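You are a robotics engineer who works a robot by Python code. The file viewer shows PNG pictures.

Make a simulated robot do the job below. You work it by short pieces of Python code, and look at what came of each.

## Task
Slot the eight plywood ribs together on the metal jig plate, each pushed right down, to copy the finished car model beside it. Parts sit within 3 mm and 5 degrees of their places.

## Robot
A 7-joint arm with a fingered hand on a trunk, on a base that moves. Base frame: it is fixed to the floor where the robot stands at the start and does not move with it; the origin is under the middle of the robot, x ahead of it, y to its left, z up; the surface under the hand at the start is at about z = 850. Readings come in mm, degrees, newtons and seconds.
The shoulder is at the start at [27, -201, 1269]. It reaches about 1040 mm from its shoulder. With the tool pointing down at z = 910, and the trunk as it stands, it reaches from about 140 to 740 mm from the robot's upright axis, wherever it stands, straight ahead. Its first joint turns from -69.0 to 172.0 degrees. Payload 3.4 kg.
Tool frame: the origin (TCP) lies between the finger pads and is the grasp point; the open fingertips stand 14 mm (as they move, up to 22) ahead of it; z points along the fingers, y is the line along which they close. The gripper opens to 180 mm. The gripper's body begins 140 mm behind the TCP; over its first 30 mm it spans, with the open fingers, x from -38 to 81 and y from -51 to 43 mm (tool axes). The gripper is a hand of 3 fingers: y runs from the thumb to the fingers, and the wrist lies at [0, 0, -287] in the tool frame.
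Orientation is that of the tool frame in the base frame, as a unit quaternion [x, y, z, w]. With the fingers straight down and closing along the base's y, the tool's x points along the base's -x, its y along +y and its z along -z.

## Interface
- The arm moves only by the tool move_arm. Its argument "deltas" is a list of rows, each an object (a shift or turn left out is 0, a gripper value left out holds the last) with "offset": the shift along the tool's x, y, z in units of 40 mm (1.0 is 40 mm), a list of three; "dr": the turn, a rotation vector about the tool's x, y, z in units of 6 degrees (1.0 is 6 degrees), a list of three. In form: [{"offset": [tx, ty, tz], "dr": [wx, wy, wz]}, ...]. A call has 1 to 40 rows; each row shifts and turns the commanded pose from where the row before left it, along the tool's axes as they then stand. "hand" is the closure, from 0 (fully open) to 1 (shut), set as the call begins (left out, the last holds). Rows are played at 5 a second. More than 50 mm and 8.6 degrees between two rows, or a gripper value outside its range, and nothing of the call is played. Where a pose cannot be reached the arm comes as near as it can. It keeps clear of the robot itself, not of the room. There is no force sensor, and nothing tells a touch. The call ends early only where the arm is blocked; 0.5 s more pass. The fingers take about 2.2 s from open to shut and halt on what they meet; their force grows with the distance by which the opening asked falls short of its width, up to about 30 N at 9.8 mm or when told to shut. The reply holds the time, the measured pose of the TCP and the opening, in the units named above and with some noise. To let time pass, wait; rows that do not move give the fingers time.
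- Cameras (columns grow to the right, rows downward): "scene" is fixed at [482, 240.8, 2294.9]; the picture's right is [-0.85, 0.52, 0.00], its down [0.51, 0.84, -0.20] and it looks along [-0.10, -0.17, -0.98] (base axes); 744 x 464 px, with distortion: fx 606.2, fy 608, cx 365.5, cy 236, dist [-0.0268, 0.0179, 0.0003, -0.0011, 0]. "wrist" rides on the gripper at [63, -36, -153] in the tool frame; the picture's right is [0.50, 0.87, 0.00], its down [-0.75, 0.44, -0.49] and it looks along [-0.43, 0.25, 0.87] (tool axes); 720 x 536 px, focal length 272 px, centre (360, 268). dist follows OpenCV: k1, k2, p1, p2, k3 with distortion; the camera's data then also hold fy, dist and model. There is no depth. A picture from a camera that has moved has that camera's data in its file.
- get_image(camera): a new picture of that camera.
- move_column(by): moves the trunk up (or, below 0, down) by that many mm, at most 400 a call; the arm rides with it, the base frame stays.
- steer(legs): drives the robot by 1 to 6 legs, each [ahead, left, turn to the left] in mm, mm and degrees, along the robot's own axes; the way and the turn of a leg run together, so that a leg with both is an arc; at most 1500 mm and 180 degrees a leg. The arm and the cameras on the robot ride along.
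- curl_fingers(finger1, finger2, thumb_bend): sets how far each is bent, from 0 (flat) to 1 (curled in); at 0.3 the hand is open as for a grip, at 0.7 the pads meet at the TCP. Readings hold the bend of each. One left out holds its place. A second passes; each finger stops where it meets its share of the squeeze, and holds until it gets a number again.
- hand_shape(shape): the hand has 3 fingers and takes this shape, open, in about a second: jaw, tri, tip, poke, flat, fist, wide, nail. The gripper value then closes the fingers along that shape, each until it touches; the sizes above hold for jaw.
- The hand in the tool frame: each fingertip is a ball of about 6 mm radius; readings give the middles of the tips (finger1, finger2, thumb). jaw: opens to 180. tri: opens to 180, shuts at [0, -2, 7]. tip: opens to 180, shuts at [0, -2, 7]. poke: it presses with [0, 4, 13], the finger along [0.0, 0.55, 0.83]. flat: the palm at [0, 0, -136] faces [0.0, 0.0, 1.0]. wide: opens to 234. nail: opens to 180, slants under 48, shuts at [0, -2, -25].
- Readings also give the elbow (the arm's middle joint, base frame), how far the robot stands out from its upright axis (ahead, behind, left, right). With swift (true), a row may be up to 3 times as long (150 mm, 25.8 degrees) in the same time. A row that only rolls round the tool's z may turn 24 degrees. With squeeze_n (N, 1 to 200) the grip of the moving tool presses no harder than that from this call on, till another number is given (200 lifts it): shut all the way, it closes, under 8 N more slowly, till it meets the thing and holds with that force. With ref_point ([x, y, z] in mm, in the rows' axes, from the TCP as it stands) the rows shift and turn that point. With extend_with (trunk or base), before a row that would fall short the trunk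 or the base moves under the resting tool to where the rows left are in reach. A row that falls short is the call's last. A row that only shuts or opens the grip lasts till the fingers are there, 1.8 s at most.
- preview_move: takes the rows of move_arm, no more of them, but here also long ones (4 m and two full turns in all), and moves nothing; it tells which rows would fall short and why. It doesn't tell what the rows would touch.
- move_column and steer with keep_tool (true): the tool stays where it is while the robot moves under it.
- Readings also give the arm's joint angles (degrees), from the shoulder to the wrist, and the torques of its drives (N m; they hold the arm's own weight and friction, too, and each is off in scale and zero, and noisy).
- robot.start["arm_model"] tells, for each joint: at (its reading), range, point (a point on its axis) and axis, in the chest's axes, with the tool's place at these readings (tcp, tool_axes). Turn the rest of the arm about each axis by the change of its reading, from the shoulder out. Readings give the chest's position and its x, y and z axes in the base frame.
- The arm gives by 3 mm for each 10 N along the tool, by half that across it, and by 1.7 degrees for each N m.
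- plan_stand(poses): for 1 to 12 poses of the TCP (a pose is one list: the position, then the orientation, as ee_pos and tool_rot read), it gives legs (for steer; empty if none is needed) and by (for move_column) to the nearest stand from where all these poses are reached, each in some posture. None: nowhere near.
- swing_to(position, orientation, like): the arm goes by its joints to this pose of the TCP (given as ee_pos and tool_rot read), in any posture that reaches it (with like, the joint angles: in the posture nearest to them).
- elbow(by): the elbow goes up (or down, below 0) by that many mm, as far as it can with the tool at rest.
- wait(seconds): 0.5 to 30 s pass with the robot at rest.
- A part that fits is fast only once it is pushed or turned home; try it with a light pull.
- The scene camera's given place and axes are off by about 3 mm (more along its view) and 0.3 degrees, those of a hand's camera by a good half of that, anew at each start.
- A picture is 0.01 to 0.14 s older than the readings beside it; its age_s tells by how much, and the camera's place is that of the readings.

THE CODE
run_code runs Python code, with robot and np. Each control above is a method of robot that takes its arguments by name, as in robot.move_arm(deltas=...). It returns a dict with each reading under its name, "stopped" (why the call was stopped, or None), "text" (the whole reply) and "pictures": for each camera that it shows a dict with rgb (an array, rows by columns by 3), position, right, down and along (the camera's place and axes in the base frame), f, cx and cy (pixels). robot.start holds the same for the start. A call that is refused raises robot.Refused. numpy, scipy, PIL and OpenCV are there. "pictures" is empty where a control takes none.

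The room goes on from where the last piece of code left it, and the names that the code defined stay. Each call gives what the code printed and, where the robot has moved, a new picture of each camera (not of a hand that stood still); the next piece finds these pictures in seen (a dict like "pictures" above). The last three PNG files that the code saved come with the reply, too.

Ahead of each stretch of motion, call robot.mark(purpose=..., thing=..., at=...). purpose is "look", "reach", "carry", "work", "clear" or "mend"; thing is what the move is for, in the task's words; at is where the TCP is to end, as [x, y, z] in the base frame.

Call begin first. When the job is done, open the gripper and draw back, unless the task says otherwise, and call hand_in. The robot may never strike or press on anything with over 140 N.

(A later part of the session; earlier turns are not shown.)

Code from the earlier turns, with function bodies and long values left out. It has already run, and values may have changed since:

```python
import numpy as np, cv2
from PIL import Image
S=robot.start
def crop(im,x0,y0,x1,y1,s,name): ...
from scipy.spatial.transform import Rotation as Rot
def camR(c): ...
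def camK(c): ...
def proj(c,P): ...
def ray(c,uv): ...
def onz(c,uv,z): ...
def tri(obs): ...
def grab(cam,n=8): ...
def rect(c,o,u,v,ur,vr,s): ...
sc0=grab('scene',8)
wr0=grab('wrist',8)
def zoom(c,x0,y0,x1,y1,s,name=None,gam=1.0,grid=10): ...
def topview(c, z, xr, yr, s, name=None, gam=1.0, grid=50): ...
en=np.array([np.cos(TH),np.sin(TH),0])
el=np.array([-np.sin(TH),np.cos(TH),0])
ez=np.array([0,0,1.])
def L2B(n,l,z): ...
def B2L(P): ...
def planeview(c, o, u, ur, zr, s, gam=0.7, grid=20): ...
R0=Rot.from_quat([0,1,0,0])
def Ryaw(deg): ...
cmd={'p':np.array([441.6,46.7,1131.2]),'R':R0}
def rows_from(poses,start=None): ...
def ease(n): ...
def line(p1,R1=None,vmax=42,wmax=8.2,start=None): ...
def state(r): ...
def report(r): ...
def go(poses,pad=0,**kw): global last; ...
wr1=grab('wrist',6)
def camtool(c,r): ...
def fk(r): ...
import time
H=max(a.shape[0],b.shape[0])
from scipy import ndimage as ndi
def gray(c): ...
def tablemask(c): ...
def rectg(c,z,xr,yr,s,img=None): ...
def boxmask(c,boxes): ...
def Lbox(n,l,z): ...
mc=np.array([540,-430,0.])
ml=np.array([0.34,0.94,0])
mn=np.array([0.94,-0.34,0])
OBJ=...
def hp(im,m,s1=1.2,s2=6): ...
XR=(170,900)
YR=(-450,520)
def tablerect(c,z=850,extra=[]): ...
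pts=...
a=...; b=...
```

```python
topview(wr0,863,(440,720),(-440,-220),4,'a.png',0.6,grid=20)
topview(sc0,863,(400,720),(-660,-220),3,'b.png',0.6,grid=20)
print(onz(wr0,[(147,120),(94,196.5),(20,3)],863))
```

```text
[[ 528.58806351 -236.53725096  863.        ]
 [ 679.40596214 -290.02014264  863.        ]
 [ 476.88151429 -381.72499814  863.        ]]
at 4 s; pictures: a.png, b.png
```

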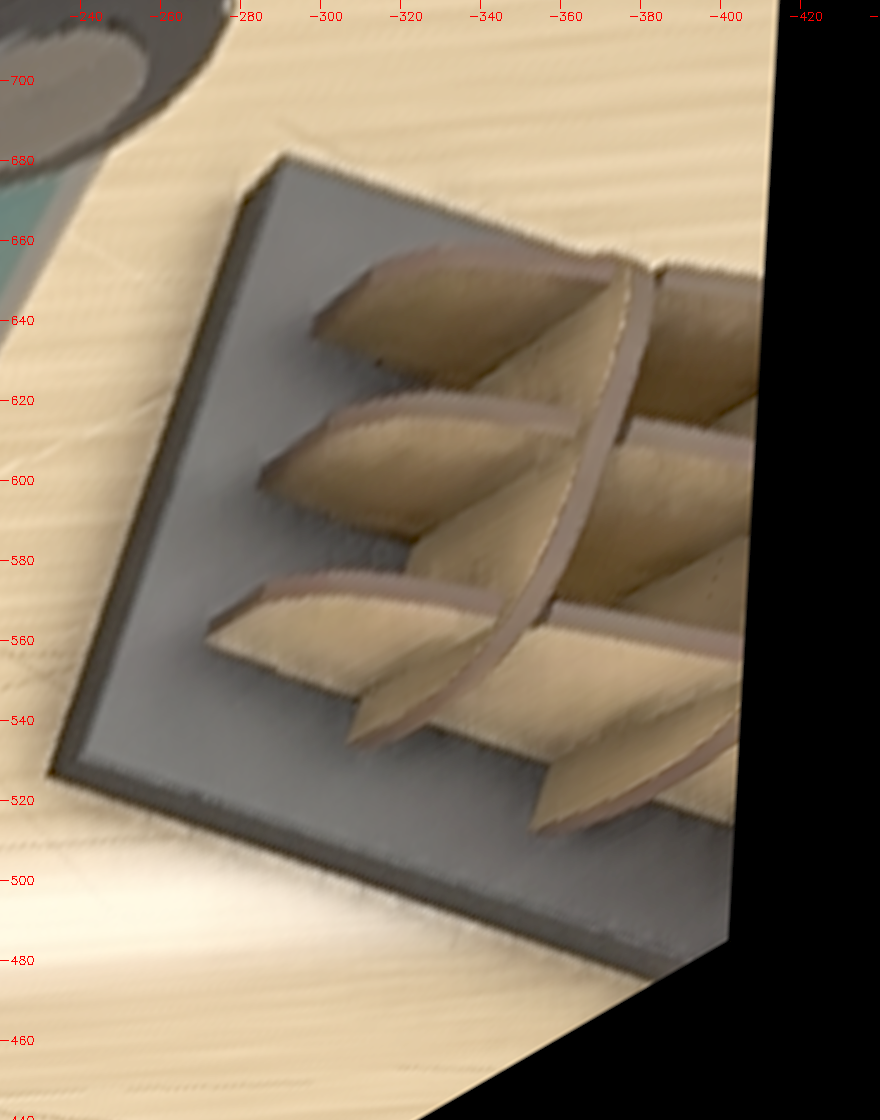

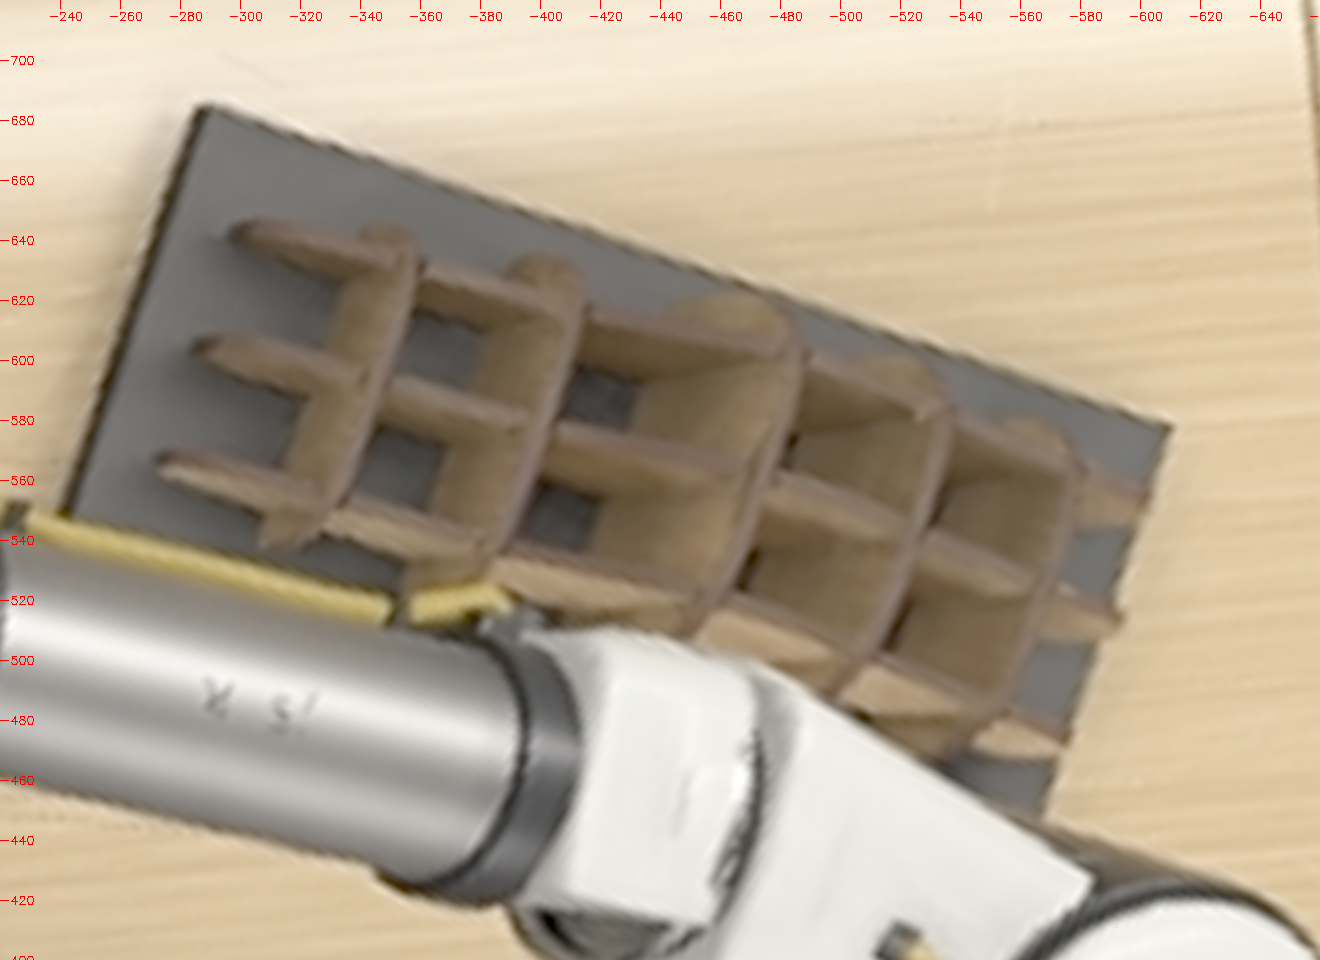

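```python
VIEWS=[]
def snap(r=None,n=6,scene=False):
    c=grab('wrist',n); r=r or last
    c['read']={k:v for k,v in r.items() if k!='pictures'}; c['cmdp']=cmd['p'].copy(); c['cmdR']=cmd['R']
    VIEWS.append(c); return c
wr0['read']={k:v for k,v in S.items() if k!='pictures'}; wr0['cmdp']=np.array(S['ee_pos']); wr0['cmdR']=R0
wr1['read']=dict(last); wr1['cmdp']=cmd['p'].copy(); wr1['cmdR']=cmd['R']; VIEWS+= [wr0,wr1]
tgt=L2B(500.3,-78.,947.)
robot.mark(purpose='reach',thing='near long plywood rib',at=[float(v) for v in tgt])
r=go(line(tgt,vmax=22),hand=0.85)
wr2=snap()
print(camtool(wr2,r)['position'].round(1), (fk(r)[0]-r['ee_pos']).round(1))
zoom(wr2,220,0,520,400,3,'a.png',0.7);
```

```text
t 5.8 stopped None | L meas [499.5 -77.6 947.8] cmd [500.3 -78.  947. ] | rot err(base) [-0.02  0.49  0.03]
 width 27.6 bend [0.64, 0.64, 0.64] tips [[17.1, 10.1, 7.9], [-16.8, 10.0, 6.9], [-0.5, -19.9, 7.1]]
 q [87.8, 29.8, -89.9, 93.7, -93.1, 88.9, 59.1] tau [15.69, -0.09, 11.59, -0.02, 0.86, -0.11, -0.25]
[  60.8  -36.6 -152.3] [-3.5  3.4  2.1]
at 6 s; pictures: scene, wrist, a.png
```

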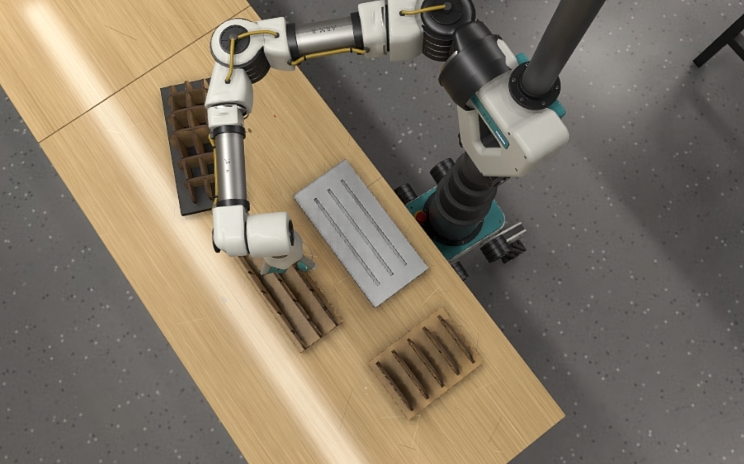

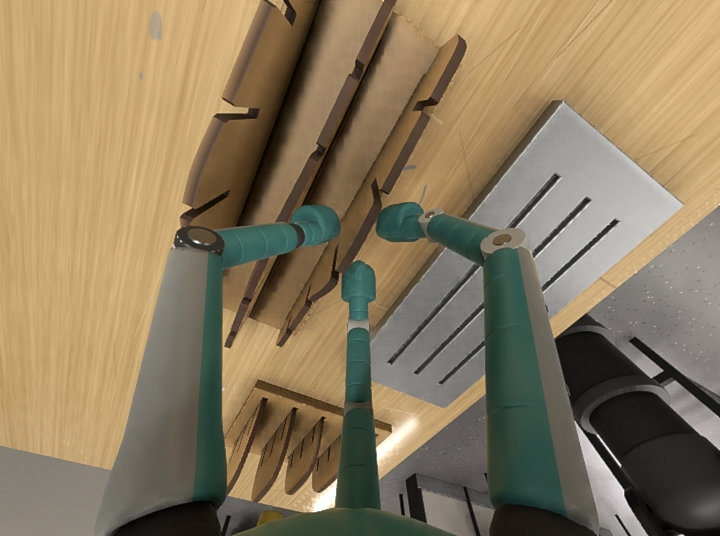

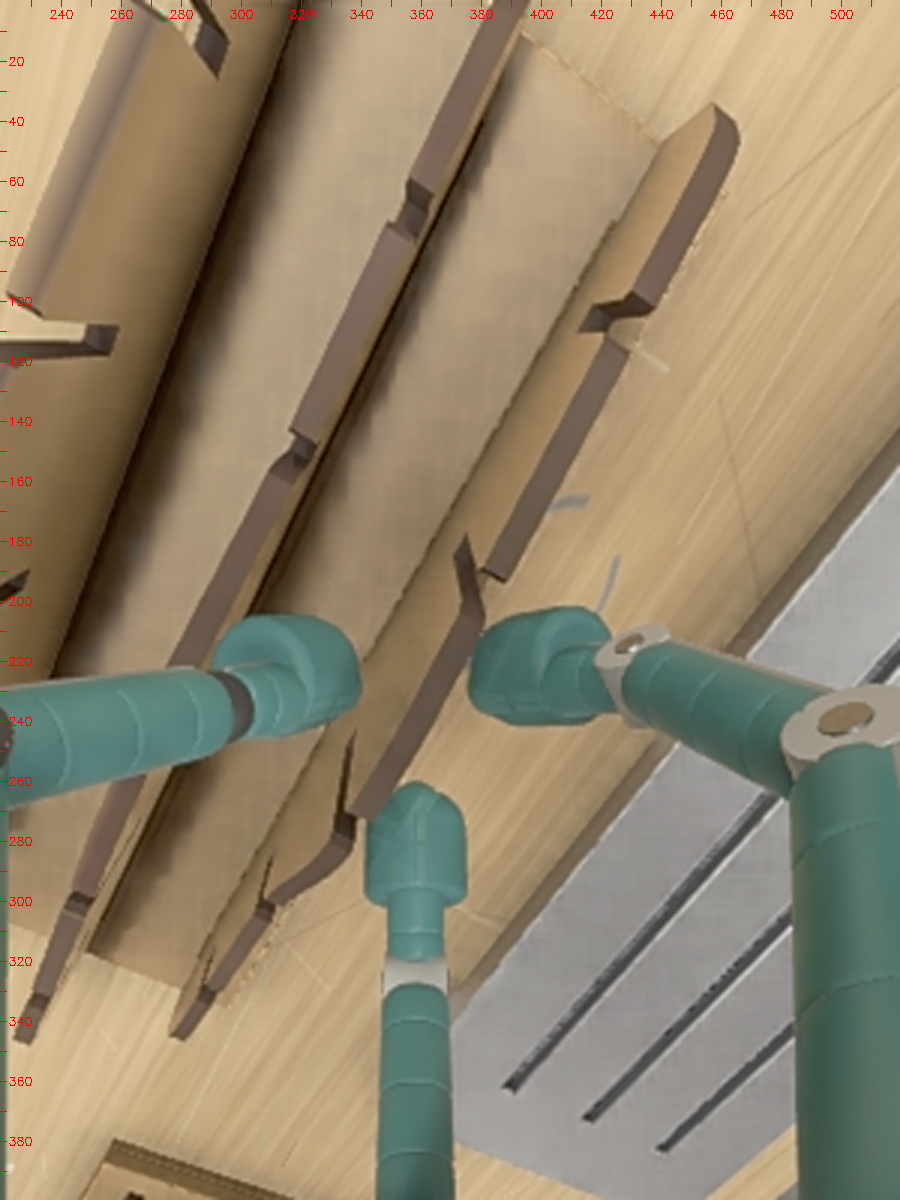

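```python
import matplotlib; matplotlib.use('Agg')
import matplotlib.pyplot as plt
def pixL(c,z):
    H,W=c['rgb'].shape[:2]; uv=np.stack(np.meshgrid(np.arange(W),np.arange(H)),-1).reshape(-1,2)
    return B2L(onz(c,uv,z)).reshape(H,W,3)
fig,ax=plt.subplots(3,3,figsize=(16,11))
for i,(c,lr) in enumerate([(wr0,(-20,60)),(wr1,(-40,60)),(wr2,(-40,60))]):
    PL=pixL(c,863); g=gray(c)
    for j,n0 in enumerate((287,327,367)):
        m=(abs(PL[...,0]-n0)<14)&(PL[...,1]>lr[0])&(PL[...,1]<lr[1])
        ax[i,j].scatter(PL[...,0][m],g[m],c=PL[...,1][m],s=5); ax[i,j].grid(); ax[i,j].set_title(str(B2L(c['position']).round()))
plt.tight_layout(); plt.savefig('a.png',dpi=85); plt.close()
```

```text
Traceback (most recent call last):
  File "code16", line 2, in <module>
    import matplotlib; matplotlib.use('Agg')
    ^^^^^^^^^^^^^^^^^
ModuleNotFoundError: No module named 'matplotlib'
at 6 s; pictures: none, as the robot has not moved
```

```python
def plot(series,xr,yr,W=460,H=320,xs=2,ys=20,title=''):
    im=np.full((H,W,3),255,np.uint8)
    fx=lambda x:((np.asarray(x)-xr[0])/(xr[1]-xr[0])*(W-1)); fy=lambda y:((yr[1]-np.asarray(y))/(yr[1]-yr[0])*(H-1))
    for x in np.arange(np.ceil(xr[0]/xs)*xs,xr[1],xs):
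        cv2.line(im,(int(fx(x)),0),(int(fx(x)),H),(225,225,225)); cv2.putText(im,'%g'%x,(int(fx(x))-10,H-4),0,0.33,(0,0,0))
    for y in np.arange(np.ceil(yr[0]/ys)*ys,yr[1],ys):
        cv2.line(im,(0,int(fy(y))),(W,int(fy(y))),(225,225,225)); cv2.putText(im,'%g'%y,(2,int(fy(y))+3),0,0.33,(0,0,0))
    cols=[(220,0,0),(0,140,0),(0,0,230),(200,120,0),(150,0,170),(0,160,170),(90,90,90),(255,100,180)]
    for k,(x,y) in enumerate(series):
        for a,b in zip(fx(x),fy(y)):
            if np.isfinite(a+b): cv2.circle(im,(int(round(a)),int(round(b))),1,cols[k%8],-1)
    cv2.putText(im,title,(30,14),0,0.45,(0,0,0)); return im
def pixL(c,z):
    H,W=c['rgb'].shape[:2]; uv=np.stack(np.meshgrid(np.arange(W),np.arange(H)),-1).reshape(-1,2)
    return B2L(onz(c,uv,z)).reshape(H,W,3)
rows=[]
for i,c in enumerate([wr0,wr1,wr2]):
    PL=pixL(c,863); g=gray(c); row=[]
    for j,n0 in enumerate((287,327,367)):
        ser=[]
        for lr in ((30,65),(-40,0),(-180,-140)):
            m=(abs(PL[...,0]-n0)<12)&(PL[...,1]>lr[0])&(PL[...,1]<lr[1]); ser.append((PL[...,0][m],g[m]))
        row.append(plot(ser,(n0-12,n0+12),(20,230),title=str(B2L(c['position']).round())))
    rows.append(np.hstack(row))
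Image.fromarray(np.vstack(rows)).save('a.png')
```

```text
at 6 s; pictures: a.png
```

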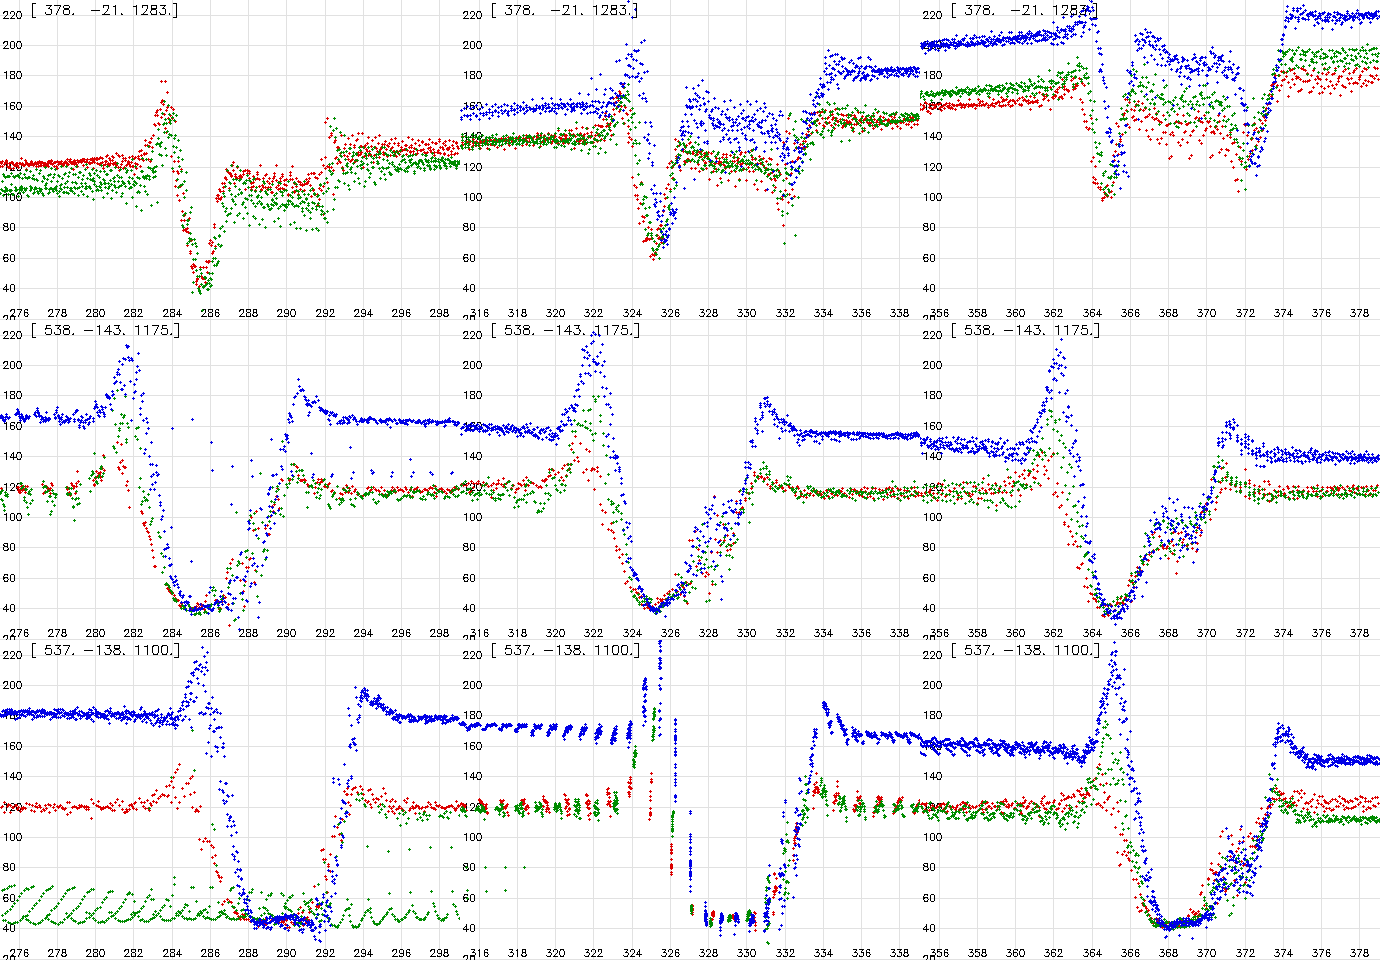

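```python
from scipy.interpolate import CubicSpline
HE0=np.array([63.,-36.,-153.])
c30,s30=np.cos(np.radians(30)),0.5; _t=np.radians(29.5)
HER=np.array([[0.5,c30,0],[-c30*np.cos(_t),0.5*np.cos(_t),-np.sin(_t)],[-c30*np.sin(_t),0.5*np.sin(_t),np.cos(_t)]])  # rows: cam axes in the tool frame
M_L=np.array([en,el,ez])   # base -> L
def camL(c):  # given camera in L frame: (position, rows R)
    return M_L@c['position'], camR(c)@M_L.T
def pj(cp,P):
    X=(P-cp[0])@cp[1].T
    return np.stack([271.5*X[:,0]/X[:,2]+CX,271.5*X[:,1]/X[:,2]+CY],-1)
CX,CY=359.5,267.5
def rv(v): return Rot.from_rotvec(np.radians(v)).as_matrix()
def fingermask(c):
    if 'fm' in c: return c['fm']
    f=cv2.GaussianBlur(c['rgb'].astype(np.float32),(0,0),0.8)
    teal=((f[...,1]-f[...,0])>14).astype(np.uint8); teal=cv2.morphologyEx(teal,cv2.MORPH_OPEN,np.ones((2,2),np.uint8))
    m=cv2.dilate(teal,np.ones((7,7),np.uint8))
    if c['read']['gripper_width']>100:
        polys=[[(96,210),(170,205),(220,536),(75,536)],[(540,205),(612,205),(618,536),(492,536)],[(341,345),(376,345),(383,536),(333,536)],[(512,158),(556,158),(600,220),(540,220)],[(170,168),(215,168),(170,230),(125,215)]]
    else:
        polys=[[(160,222),(235,222),(232,536),(85,536)],[(470,222),(545,222),(606,536),(483,536)],[(343,300),(374,300),(385,536),(333,536)],[(408,203),(448,203),(448,248),(408,248)],[(284,216),(315,216),(315,250),(284,250)]]
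    for p in polys: cv2.fillPoly(m,[np.array(p,np.int32)],1)
    m[:3]=1;m[-3:]=1;m[:,:3]=1;m[:,-3:]=1
    c['fm']=m>0; return c['fm']
def spl(c):
    if 'sp' not in c: c['sp']=[ndi.spline_filter(c['flt'][...,k].astype(np.float64),3) for k in range(3)]
    return c['sp']
def measure(c,uv,nn,rng,sign,minG=5):
    # sign: +1 brighter along the normal, -1 darker, 0 any (colour)
    st=np.arange(-rng-2,rng+2.01,0.25); tt=np.stack([-nn[:,1],nn[:,0]],-1)
    Q=uv[:,None,None,:]+st[None,:,None,None]*nn[:,None,None,:]+np.array([-1,0,1.])[None,None,:,None]*tt[:,None,None,:]
    V=np.stack([ndi.map_coordinates(s_,[Q[...,1],Q[...,0]],order=3,prefilter=False,mode='nearest').mean(2) for s_ in spl(c)],-1)
    D=ndi.gaussian_filter1d(V,2.0,axis=1,order=1)*4
    G=np.where((sign==0)[:,None],np.sqrt((D**2).mean(-1)),sign[:,None]*D.mean(-1))
    pk=(G>np.roll(G,1,1))&(G>=np.roll(G,-1,1))&(abs(st)<=rng)[None]&(G>minG)
    sc_=np.where(pk,np.sqrt(np.maximum(G,0))*np.exp(-0.5*(st/(0.7*rng))**2)[None],-1)
    i=sc_.argmax(1); ar=np.arange(len(i)); ok=sc_[ar,i]>0; i=np.clip(i,1,len(st)-2)
    a,b,d=G[ar,i-1],G[ar,i],G[ar,i+1]; off=st[i]+0.25*0.5*(a-d)/np.minimum(a-2*b+d,-1e-6)
    return uv+nn*off[:,None],ok,b
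class Params:
    def __init__(s): s.v={}; s.p={}; s.s={}
    def add(s,k,v,sig): s.v[k]=np.atleast_1d(np.array(v,float)).copy(); s.p[k]=s.v[k].copy(); s.s[k]=np.broadcast_to(np.array(sig,float),s.v[k].shape).copy()
PR=Params()
PR.add('jig',[328,-56,863,0],[10,10,5,1])      # n,l,ztop,yaw
PR.add('jigd',[338,158,261.5,7.0,40],[5,5,3,1,0.5])
PR.add('thick',[6.],[0.3])
KN=np.array([-149,-146,-141,-134,-122,-105,-80,-59,-51,-38,-25,-12,0,14,28,42,55,80,108,124,134,141,146,149.])
h0=np.array([18,28,35,39,42,45,51,55,58,68,79,89,93,94,93,89,83,75,66,61,57,52,45,35.])
PR.add('hS',h0,6); PR.add('hC',h0*1.05,6)
PR.add('st',[-104.5,-55,0,54.5,107],2); PR.add('sw',[3.4,4.3],0.6); PR.add('hl',[149.],2)
PR.add('sbS',[21,27,46,41,33],4); PR.add('sbC',[22,28,48,43,35],4)
# rib pose: n,l,z, then small turns (deg) about n (pitch), l (tilt), z (yaw)
PR.add('ribN',[502.3,-54.5,862.5,0,0,0],[5,5,4,0.05,2,1]); PR.add('ribM',[547.3,-54.5,862.5,0,0,0],[5,5,4,0.05,2,1]); PR.add('ribF',[591.8,-54.5,862.5,0,0,0],[5,5,4,0.05,2,1])
RIBS={'ribN':('S',-1),'ribM':('S',1),'ribF':('C',-1)}   # type, sign of l toward the rear
def ribframe(pose,sg):
    return pose[:3], rv(pose[3:])@np.array([[0,sg,0],[-sg,0,0],[0,0,1.]]).T   # columns: a (rear), b, h
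def prof(v,ty,a): return np.interp(a,KN,v['h'+ty]) if False else CubicSpline(KN,v['h'+ty],bc_type='natural')(a)
ST0=PR.v['st'].copy()
_a=np.arange(-140,141,3.); TOPA=_a[np.min(abs(_a[:,None]-ST0[None]),1)>7.5]
def ribedges(v,ty,side,bottom='none'):
    # side: sign of b toward the camera. gives local points, tangents, tag
    t=v['thick'][0]/2; cs=CubicSpline(KN,v['h'+ty],bc_type='natural'); P=[];T=[];tag=[]
    def add(p,tn,g): p=np.atleast_2d(p); P.append(p); T.append(np.broadcast_to(tn,p.shape)); tag.extend([g]*len(p))
    for s_ in (1,-1): add(np.c_[TOPA,np.full(len(TOPA),s_*side*t),cs(TOPA)],np.c_[np.ones(len(TOPA)),np.zeros(len(TOPA)),cs(TOPA,1)],'topn' if s_>0 else 'topf')
    for k,a in enumerate(v['st']):
        for s_ in (1,-1):
            am=a+s_*v['sw'][1]; add([[am,b,cs(am)] for b in (-.9,.9)],[0,1,0],'mouth')
            hb=v['sb'+ty][k]; add([[a+s_*v['sw'][0],side*t,hb+(cs(a)-6-hb)*f] for f in (0.3,0.6,0.9)],[0,0,1],'wall')
        add([[a+d,side*t,v['sb'+ty][k]] for d in (-1,1)],[1,0,0],'sbot')
    for s_ in (1,-1): add([[s_*v['hl'][0],side*t,h] for h in (4,9,14)],[0,0,1],'end')
    if bottom=='free':
        a=np.arange(-124,125,4.); add(np.c_[a,np.full(len(a),side*t),np.full(len(a),-v['tab'][1])],[1,0,0],'bot')
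        a=np.array([-145,-141,-137,137,141,145.]); add(np.c_[a,np.full(len(a),side*t),np.zeros(len(a))],[1,0,0],'sh')
    if bottom=='seated':
        a=np.array([-145,-141,-137,137,141,145.]); add(np.c_[a,np.full(len(a),side*t),np.zeros(len(a))],[1,0,0],'sh')
    return np.vstack(P),np.vstack(T),np.array(tag)
def ribinside(v,ty,a,h):
    ins=(abs(a)<v['hl'][0])&(h>-5)&(h<np.interp(a,KN,v['h'+ty]))
    for k,s_ in enumerate(v['st']): ins&=~((abs(a-s_)<v['sw'][0])&(h>v['sb'+ty][k]))
    return ins
def hidden(cpos,P,plates,margin=1.0):
    out=np.zeros(len(P),bool)
    for o,Rm,fn,t in plates:
        c_=(cpos-o)@Rm; Q=(P-o)@Rm; D=Q-c_; Ln=np.linalg.norm(D,axis=1)
        for b in np.linspace(-t-margin,t+margin,7):
            with np.errstate(all='ignore'): s_=(b-c_[1])/D[:,1]
            X=c_+D*s_[:,None]; out|=(s_>0)&((1-s_)*Ln>4)&fn(np.nan_to_num(X[:,0]),np.nan_to_num(X[:,2]))
    return out
def jigedges(v):
    Lj,Wj,Lg,Wg,sp=v['jigd']; P=[];T=[];tag=[];sg=[]
    def add(p,tn,g,s_): p=np.atleast_2d(p); P.append(p); T.append(np.broadcast_to(tn,p.shape)); tag.extend([g]*len(p))
    for s_ in (1,-1):
        l=np.arange(-160,161,8.); add(np.c_[np.full(len(l),s_*Wj/2),l,0*l],[0,s_,0],'jout',0)
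        n=np.arange(-72,73,4.); add(np.c_[n,np.full(len(n),s_*Lj/2),0*n],[-s_,0,0],'jout',0)
        for k in (-1,0,1):
            l=np.arange(-126,127,4.); add(np.c_[np.full(len(l),k*sp+s_*Wg/2),l,0*l],[0,s_,0],'gro',1)
            add([[k*sp+d,s_*Lg/2,0] for d in (-1.2,0,1.2)],[-s_,0,0],'gend',1)
    Rm=rv([0,0,v['jig'][3]])
    return np.vstack(P)@Rm.T+v['jig'][:3],np.vstack(T)@Rm.T,np.array(tag)
def draw(c,name,groups,box=None,s=4):
    x0,y0,x1,y1=box or (0,0,720,536); im=zoom(c,x0,y0,x1,y1,s,None,0.75,grid=20)
    for uv,col in groups:
        for u in uv:
            if np.isfinite(u).all() and abs(u).max()<3000: cv2.circle(im,(int((u[0]-x0+.5)*s*16),int((u[1]-y0+.5)*s*16)),20,col,-1,cv2.LINE_AA,4)
    if name: Image.fromarray(im).save(name)
    return im
for c,nm,bx in ((wr0,'a.png',(170,0,510,300)),(wr1,'b.png',(200,0,620,380)),(wr2,'c.png',(170,0,690,420))):
    cp=camL(c); G=[(pj(cp,jigedges(PR.v)[0]),(255,0,0))]
    for k,(ty,sg) in RIBS.items():
        o,Rm=ribframe(PR.v[k],sg); side=np.sign(((cp[0]-o)@Rm)[1]); P,T,tag=ribedges(PR.v,ty,side,'seated'); G.append((pj(cp,P@Rm.T+o),(0,255,0)))
    draw(c,nm,G,bx,3)
```

```text
at 6 s; pictures: a.png, b.png, c.png
```

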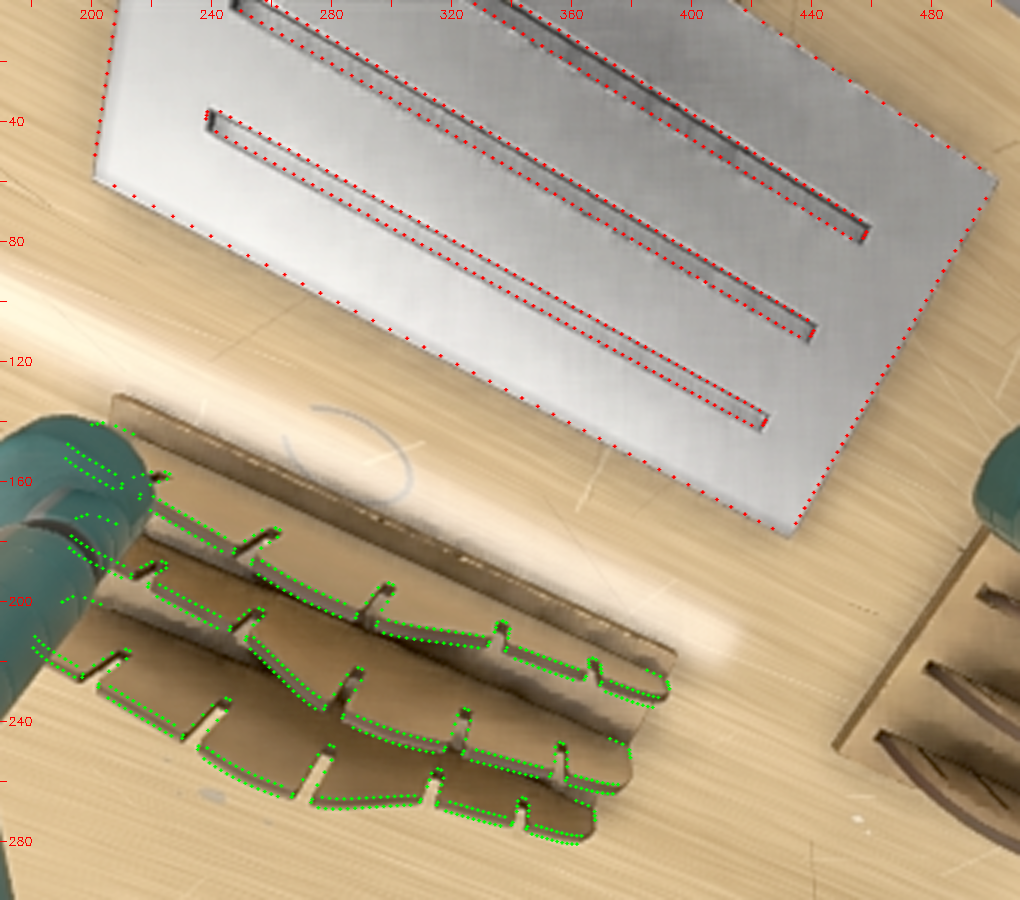

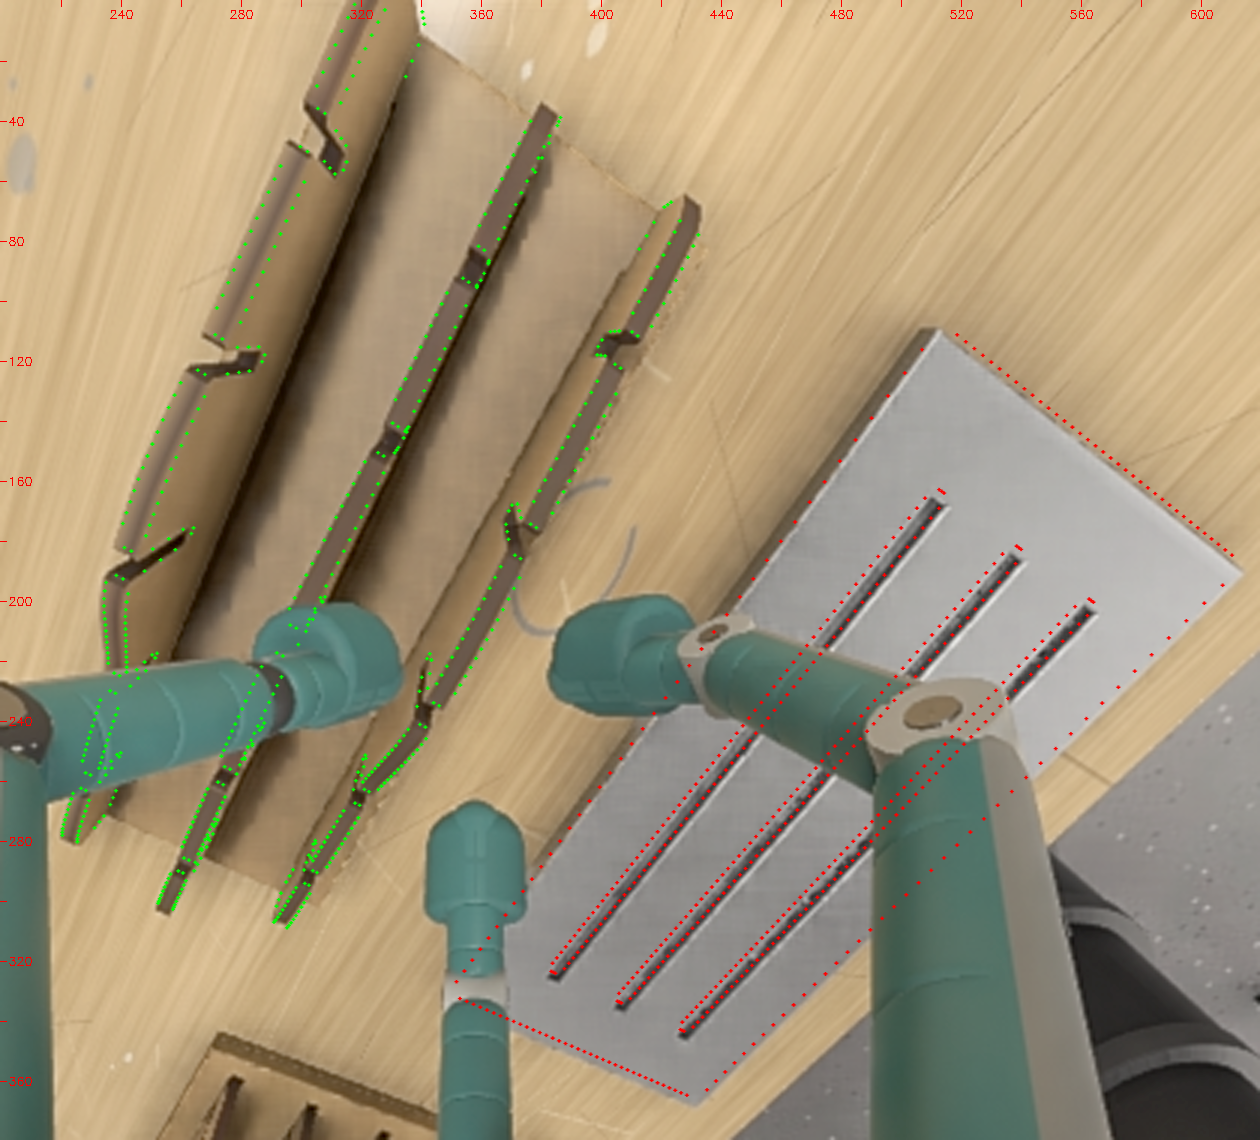

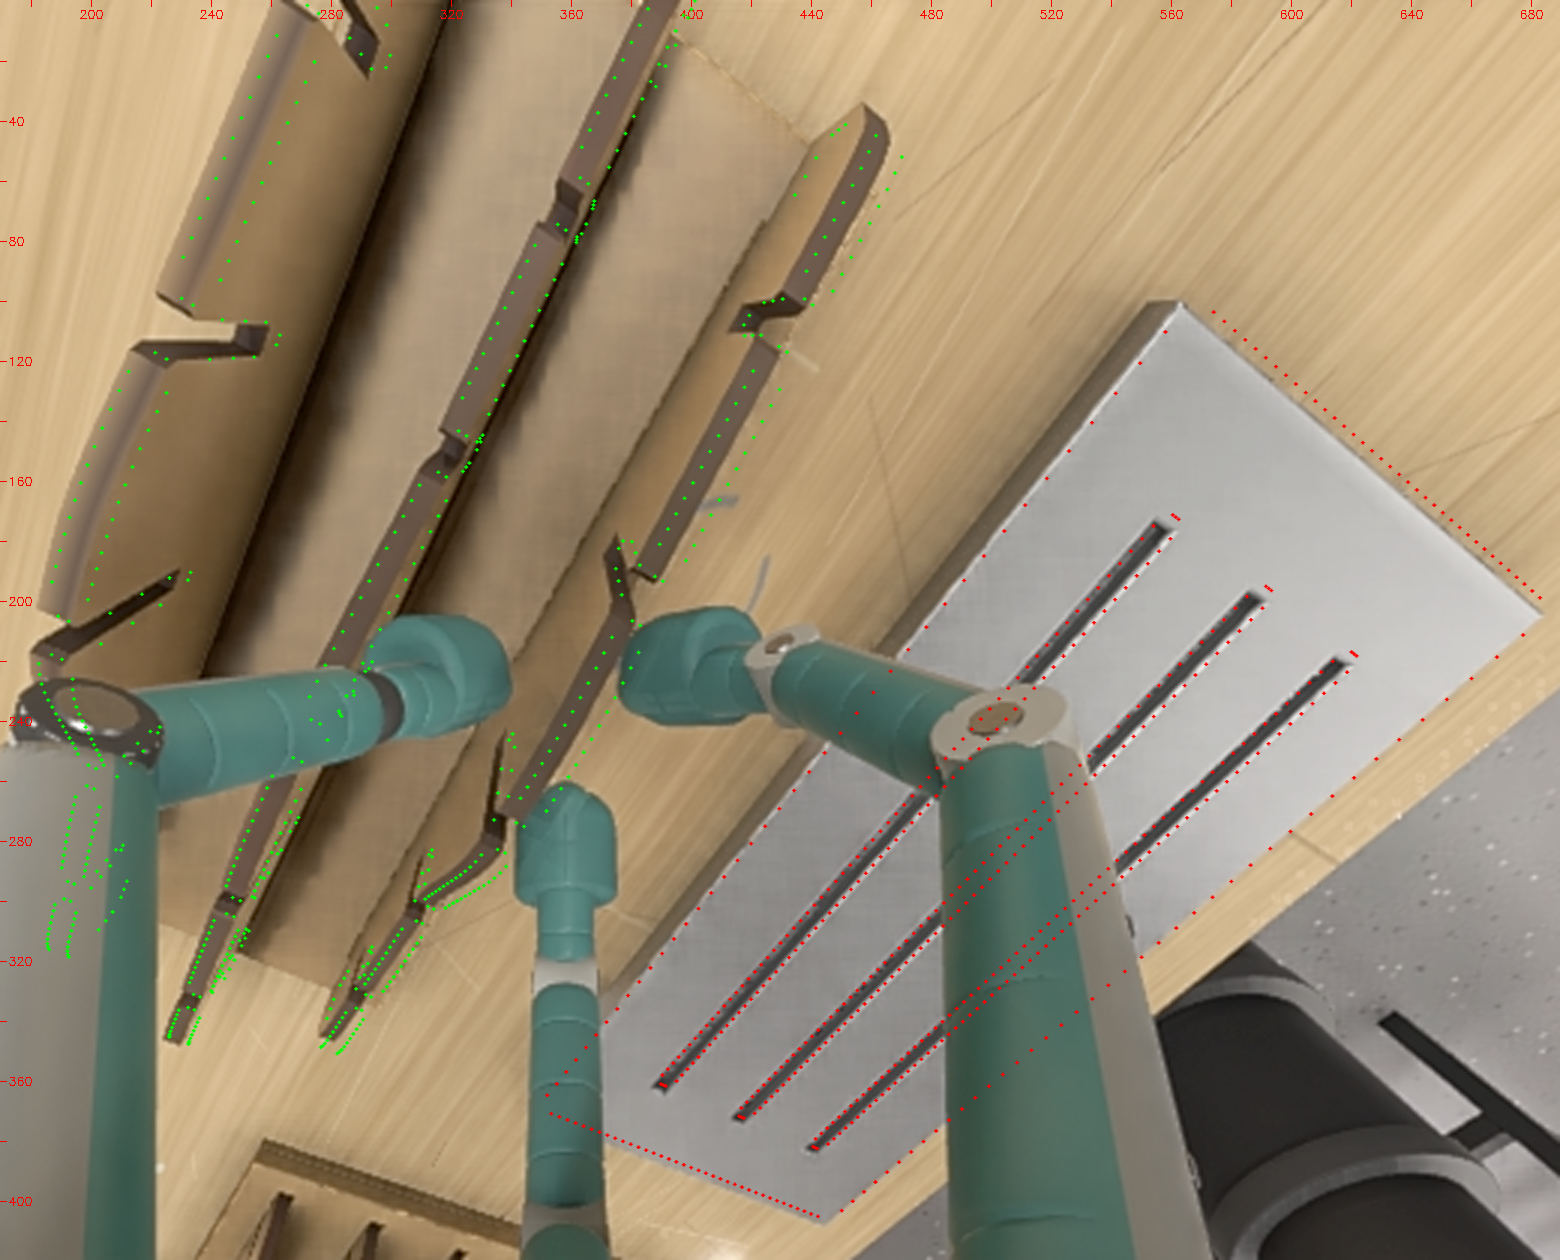

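```python
PR.add('he',np.zeros(6),[1.5,1.5,1.5,.25,.25,.25]); PR.add('heg',np.zeros(6),[.3,.3,.3,.1,.1,.1]); PR.add('tab',[130.,6.],[2,2])
def toolL(r): p,R=state(r); return M_L@p, M_L@R.as_matrix()
def addview(c,name,objs):
    c['name']=name; c['objs']=objs; p,Rm=toolL(c['read']); cp=camL(c)
    R2=cp[1].T@HER; p2=cp[0]-R2@HE0
    c['t0']=((p+p2)/2, Rot.from_matrix([Rm,R2]).mean().as_matrix()); c['tr']=(p,Rm); c['cg']=cp
    PR.add(name,np.zeros(6),[5,5,5,2,2,2])
def toolv(v,c): d=v[c['name']]; return c['t0'][0]+d[:3], rv(d[3:])@c['t0'][1]
def camv(v,c,key='he'):
    p,Rm=toolv(v,c); h=v[key]; return p+Rm@(HE0+h[:3]), (Rm@rv(h[3:])@HER.T).T
def rvec(Rm): return np.degrees(Rot.from_matrix(Rm).as_rotvec())
def viewprior(v,c):
    p,Rm=toolv(v,c); cg=camv(v,c,'heg')
    return np.r_[(p-c['tr'][0])/0.7,rvec(Rm@c['tr'][1].T)/0.15,(cg[0]-c['cg'][0])/0.7,rvec(cg[1].T@c['cg'][1])/0.12]
# an object in a view: ('jig',) or ('rib',posekey,type,sign,bottom)
def objgeo(v,c,ob,side=None):
    if ob[0]=='jig':
        P,T,tag=jigedges(v); return P,T,tag,None
    if ob[0]=='rib':
        o,Rm=ribframe(v[ob[1]],ob[3])
        if side is None: side=np.sign(((camv(v,c)[0]-o)@Rm)[1])
        P,T,tag=ribedges(v,ob[2],side,ob[4]); return P@Rm.T+o,T@Rm.T,tag,side
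    return EXT[ob[0]][0](v,c,ob,side)
EXT={}
def plates_of(v,c):
    out=[]
    for ob in c['objs']+c.get('occ',[]):
        if ob[0]=='rib':
            o,Rm=ribframe(v[ob[1]],ob[3]); out.append((ob,(o,Rm,(lambda a,h,ty=ob[2]:ribinside(v,ty,a,h)),3.)))
        elif ob[0] in EXT and EXT[ob[0]][1]: out.append((ob,EXT[ob[0]][1](v,ob)))
    return out
SIG={'topn':.35,'topf':.3,'mouth':.4,'wall':.6,'sbot':.6,'end':.6,'bot':.3,'sh':.6,'jout':.6,'gro':.4,'gend':.4}
def collect(v,c,rng):
    cp=camv(v,c); fm=fingermask(c); pls=plates_of(v,c); out=[]
    for ob in c['objs']:
        P,T,tag,side=objgeo(v,c,ob); dep=(P-cp[0])@cp[1][2]
        uv=pj(cp,P); d=pj(cp,P+0.5*T)-uv; ln=np.linalg.norm(d,axis=1); d/=ln[:,None]; nn=np.c_[-d[:,1],d[:,0]]
        ok=(dep>30)&(uv[:,0]>4)&(uv[:,0]<715)&(uv[:,1]>4)&(uv[:,1]<531)
        ii=np.clip(np.round(uv).astype(int),0,[719,535]); ok&=~fm[ii[:,1],ii[:,0]]
        ok&=~hidden(cp[0],P,[p for o_,p in pls if o_ is not ob],1.5)
        sign=np.zeros(len(P))
        if ob[0]=='jig':
            outw=np.cross(T,[0,0,1.]); s_=np.sign(((pj(cp,P+0.5*outw)-uv)*nn).sum(1)); sign=np.where(tag!='jout',s_,0)
            ok&=~((tag=='jout')&(((cp[0]-P)*outw).sum(1)>-3))   # only silhouette sides
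        else:
            pl=[p for o_,p in pls if o_ is ob][0]; bdir=pl[1][:,1]*side; s_=np.sign(((pj(cp,P+0.5*bdir)-uv)*nn).sum(1))
            ang=abs((cp[0]-P)@pl[1][:,1])/np.linalg.norm(cp[0]-P,axis=1)
            ok&=~(np.isin(tag,['wall','sbot','end','bot','sh'])&(ang<0.07))
            if ob[0]=='rib':  # near walls, and mouths that the hump hides
                Q=P+np.where(np.isin(tag,['mouth','topn','topf'])[:,None],pl[1][:,2]*1.5,0)
                ok&=~(np.isin(tag,['mouth','topf'])&hidden(cp[0],Q,[pl],-0.2))
            if rng>1.6: sign=np.where(tag=='topf',-s_,np.where(tag=='topn',s_,0))
        ok&=~np.isin(tag,c.get('skip',[]))
        idx=np.where(ok)[0]
        if len(idx)==0: continue
        m,good,G=measure(c,uv[idx],nn[idx],rng,sign[idx]); idx=idx[good]
        out.append(dict(c=c,ob=ob,side=side,idx=idx,m=m[good],nn=nn[idx],tag=tag[idx],w=np.array([1/SIG[t] for t in tag[idx]])*np.minimum(1,G[good]/12)))
    return out
def resid(v,o): 
    P=objgeo(v,o['c'],o['ob'],o['side'])[0][o['idx']]; return ((pj(camv(v,o['c']),P)-o['m'])*o['nn']).sum(1)
def fit(views,keys,rngs=(4,2.5,1.5,1.2),extra=None,infl=2.5,verbose=True):
    v=PR.v; sl={}; n=0
    for k in keys: sl[k]=slice(n,n+len(v[k])); n+=len(v[k])
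    def deps(o):
        ob=o['ob']; d={o['c']['name'],'he'}
        if ob[0]=='jig': d|={'jig','jigd'}
        elif ob[0]=='rib': d|={ob[1],'thick','h'+ob[2],'st','sw','hl','sb'+ob[2],'tab'}
        else: d|=EXT[ob[0]][2](ob)
        return d
    def other():
        r=[(v[k]-PR.p[k])/PR.s[k] for k in keys]+[viewprior(v,c) for c in views]
        if extra: r.append(extra(v))
        return np.concatenate(r)
    def jac(f,ks):
        r0=f(); J=np.zeros((len(r0),n))
        for k in ks:
            for i in range(len(v[k])):
                v[k][i]+=1e-3; J[:,sl[k].start+i]=(f()-r0)/1e-3; v[k][i]-=1e-3
        return r0,J
    for rng in rngs:
        obs=[o for c in views for o in collect(v,c,rng)]
        Js=[jac(lambda:resid(v,o),[k for k in keys if k in deps(o)]) for o in obs]
        r=np.concatenate([a for a,b in Js]); J=np.vstack([b for a,b in Js]); w=np.concatenate([o['w'] for o in obs])
        r2,J2=jac(other,keys); dx=np.zeros(n)
        for it in range(12):
            e=(r+J@dx)*w; cs=max(1.0,rng*(0.75**it)); W=w**2/(1+(e/cs)**2)/infl**2
            Hh=J.T@(J*W[:,None])+J2.T@J2; dx=-np.linalg.solve(Hh,J.T@(W*r)+J2.T@r2)
        for k in keys: v[k]+=dx[sl[k]]
    sd=np.sqrt(np.diag(np.linalg.inv(Hh))); fit.sd={k:sd[sl[k]] for k in keys}; fit.obs=obs
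    if verbose:
        for o in obs:
            e=resid(v,o); print(o['c']['name'],o['ob'][:2],' '.join('%s:%d/%.2f'%(t,(o['tag']==t).sum(),np.median(abs(e[o['tag']==t]))) for t in np.unique(o['tag'])))
    return obs
def show(keys):
    for k in keys: print(k,np.round(PR.v[k],2).tolist(),'+-',np.round(fit.sd[k],2).tolist() if k in fit.sd and len(PR.v[k])<8 else '')
def overlay(c,name,box,s=3):
    G=[]; cp=camv(PR.v,c)
    for o in fit.obs:
        if o['c'] is c:
            uv=pj(cp,objgeo(PR.v,c,o['ob'],o['side'])[0][o['idx']]); bad=abs(resid(PR.v,o))>0.7
            G+=[(uv[~bad],(0,255,0)),(uv[bad],(255,0,0))]
    return draw(c,name,G,box,s)
JIG=('jig',); oN=('rib','ribN','S',-1,'seated'); oM=('rib','ribM','S',1,'seated'); oF=('rib','ribF','C',-1,'seated')
for i,c in enumerate(VIEWS): addview(c,'v%d'%i,[JIG,oN,oM,oF])
t0=time.time()
fit(VIEWS,['v0','v1','v2'],(5,4,3),verbose=False)
GEO=['jig','jigd','thick','hS','hC','st','sw','hl','sbS','sbC','ribN','ribM','ribF','he','heg']
def smooth(v): return np.r_[(v['hC']-v['hS']*np.mean(v['hC'][3:-3])/np.mean(v['hS'][3:-3]))/1.5,[(v[k][2]-v['jig'][2])/0.3 for k in ('ribN','ribM','ribF')]]
fit(VIEWS,GEO+['v0','v1','v2'],(2.5,2,1.5,1.2,1.2),extra=smooth); print(time.time()-t0)
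show(GEO+['v0','v1','v2'])
overlay(wr0,'a.png',(170,0,510,300));overlay(wr1,'b.png',(200,0,620,380));overlay(wr2,'c.png',(170,0,690,420));
```

```text
v0 ('jig',) gend:12/0.17 gro:210/0.12 jout:105/0.25
v0 ('rib', 'ribN') end:3/0.37 mouth:14/0.37 sbot:10/0.06 sh:3/0.15 topf:56/0.14 topn:58/0.06 wall:25/0.09
v0 ('rib', 'ribM') end:3/0.20 mouth:19/0.18 sbot:10/0.07 sh:3/0.11 topf:60/0.15 topn:53/0.08 wall:30/0.16
v0 ('rib', 'ribF') end:3/0.09 mouth:20/0.51 sbot:10/0.28 sh:4/0.65 topf:65/0.23 topn:55/0.14 wall:29/0.26
v1 ('jig',) gend:18/0.08 gro:259/0.12 jout:85/0.13
v1 ('rib', 'ribN') end:6/0.06 mouth:17/0.09 sbot:10/0.18 sh:6/0.25 topf:69/0.07 topn:68/0.06 wall:30/0.14
v1 ('rib', 'ribM') mouth:16/0.09 topf:54/0.09 topn:35/0.13
v1 ('rib', 'ribF') end:2/0.33 mouth:12/0.14 sbot:8/0.04 sh:3/0.51 topf:44/0.10 topn:44/0.38 wall:19/0.20
v2 ('jig',) gend:18/0.21 gro:239/0.12 jout:87/0.06
v2 ('rib', 'ribN') end:6/0.03 mouth:18/0.17 sbot:9/0.12 sh:6/0.31 topf:66/0.08 topn:69/0.07 wall:30/0.11
v2 ('rib', 'ribM') mouth:12/0.10 topf:50/0.08 topn:43/0.14
v2 ('rib', 'ribF') mouth:8/0.23 sbot:6/0.15 topf:26/0.06 topn:16/0.51 wall:16/0.21
6.639700889587402
jig [326.8, -54.82, 862.18, 0.12] +- [0.79, 0.93, 1.4, 0.22]
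jigd [339.72, 159.85, 262.24, 6.73, 39.96] +- [1.02, 0.64, 0.84, 0.12, 0.13]
thick [5.8] +- [0.06]
hS [17.55, 28.68, 31.22, 33.75, 37.54, 41.98, 48.08, 53.38, 56.78, 66.21, 77.4, 87.26, 90.85, 92.11, 91.17, 86.2, 80.99, 73.8, 65.0, 60.79, 57.32, 52.47, 44.33, 34.72] +- 
hC [18.8, 30.59, 33.78, 36.81, 41.05, 45.38, 51.44, 56.85, 60.72, 70.76, 82.74, 93.11, 96.89, 97.68, 96.66, 91.5, 86.67, 78.86, 70.33, 65.76, 61.82, 55.87, 47.52, 37.11] +- 
st [-105.54, -55.47, -0.57, 54.6, 107.78] +- [0.72, 0.63, 0.61, 0.59, 0.66]
sw [3.16, 4.66] +- [0.14, 0.09]
hl [149.96] +- [0.81]
sbS [20.82, 26.43, 45.32, 40.21, 32.3] +- [2.76, 2.46, 2.18, 2.18, 2.19]
sbC [22.65, 28.84, 48.16, 42.64, 34.22] +- [2.89, 2.69, 1.91, 1.76, 1.78]
ribN [502.99, -54.79, 862.0, -0.01, -0.23, 0.16] +- [0.59, 0.77, 1.4, 0.05, 0.16, 0.22]
ribM [547.97, -53.82, 862.13, -0.0, -0.26, 0.2] +- [0.61, 0.79, 1.42, 0.05, 0.23, 0.22]
ribF [593.09, -54.48, 862.22, -0.0, -0.19, 0.33] +- [0.77, 0.83, 1.42, 0.05, 0.34, 0.25]
he [0.02, 1.1, -0.23, 0.25, 0.18, -0.01] +- [0.73, 0.74, 1.27, 0.1, 0.09, 0.21]
heg [-0.23, -0.08, 0.1, 0.02, -0.0, 0.01] +- [0.27, 0.27, 0.27, 0.07, 0.07, 0.07]
v0 [0.02, 0.14, 0.31, 0.09, -0.03, -0.03] +- [0.5, 0.51, 0.44, 0.09, 0.09, 0.08]
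v1 [0.29, -0.07, -0.57, -0.06, -0.06, 0.04] +- [0.38, 0.39, 0.36, 0.08, 0.08, 0.07]
v2 [-0.54, -0.32, 0.47, -0.06, -0.03, 0.03] +- [0.39, 0.39, 0.39, 0.08, 0.08, 0.07]
at 6 s; pictures: a.png, b.png, c.png
```

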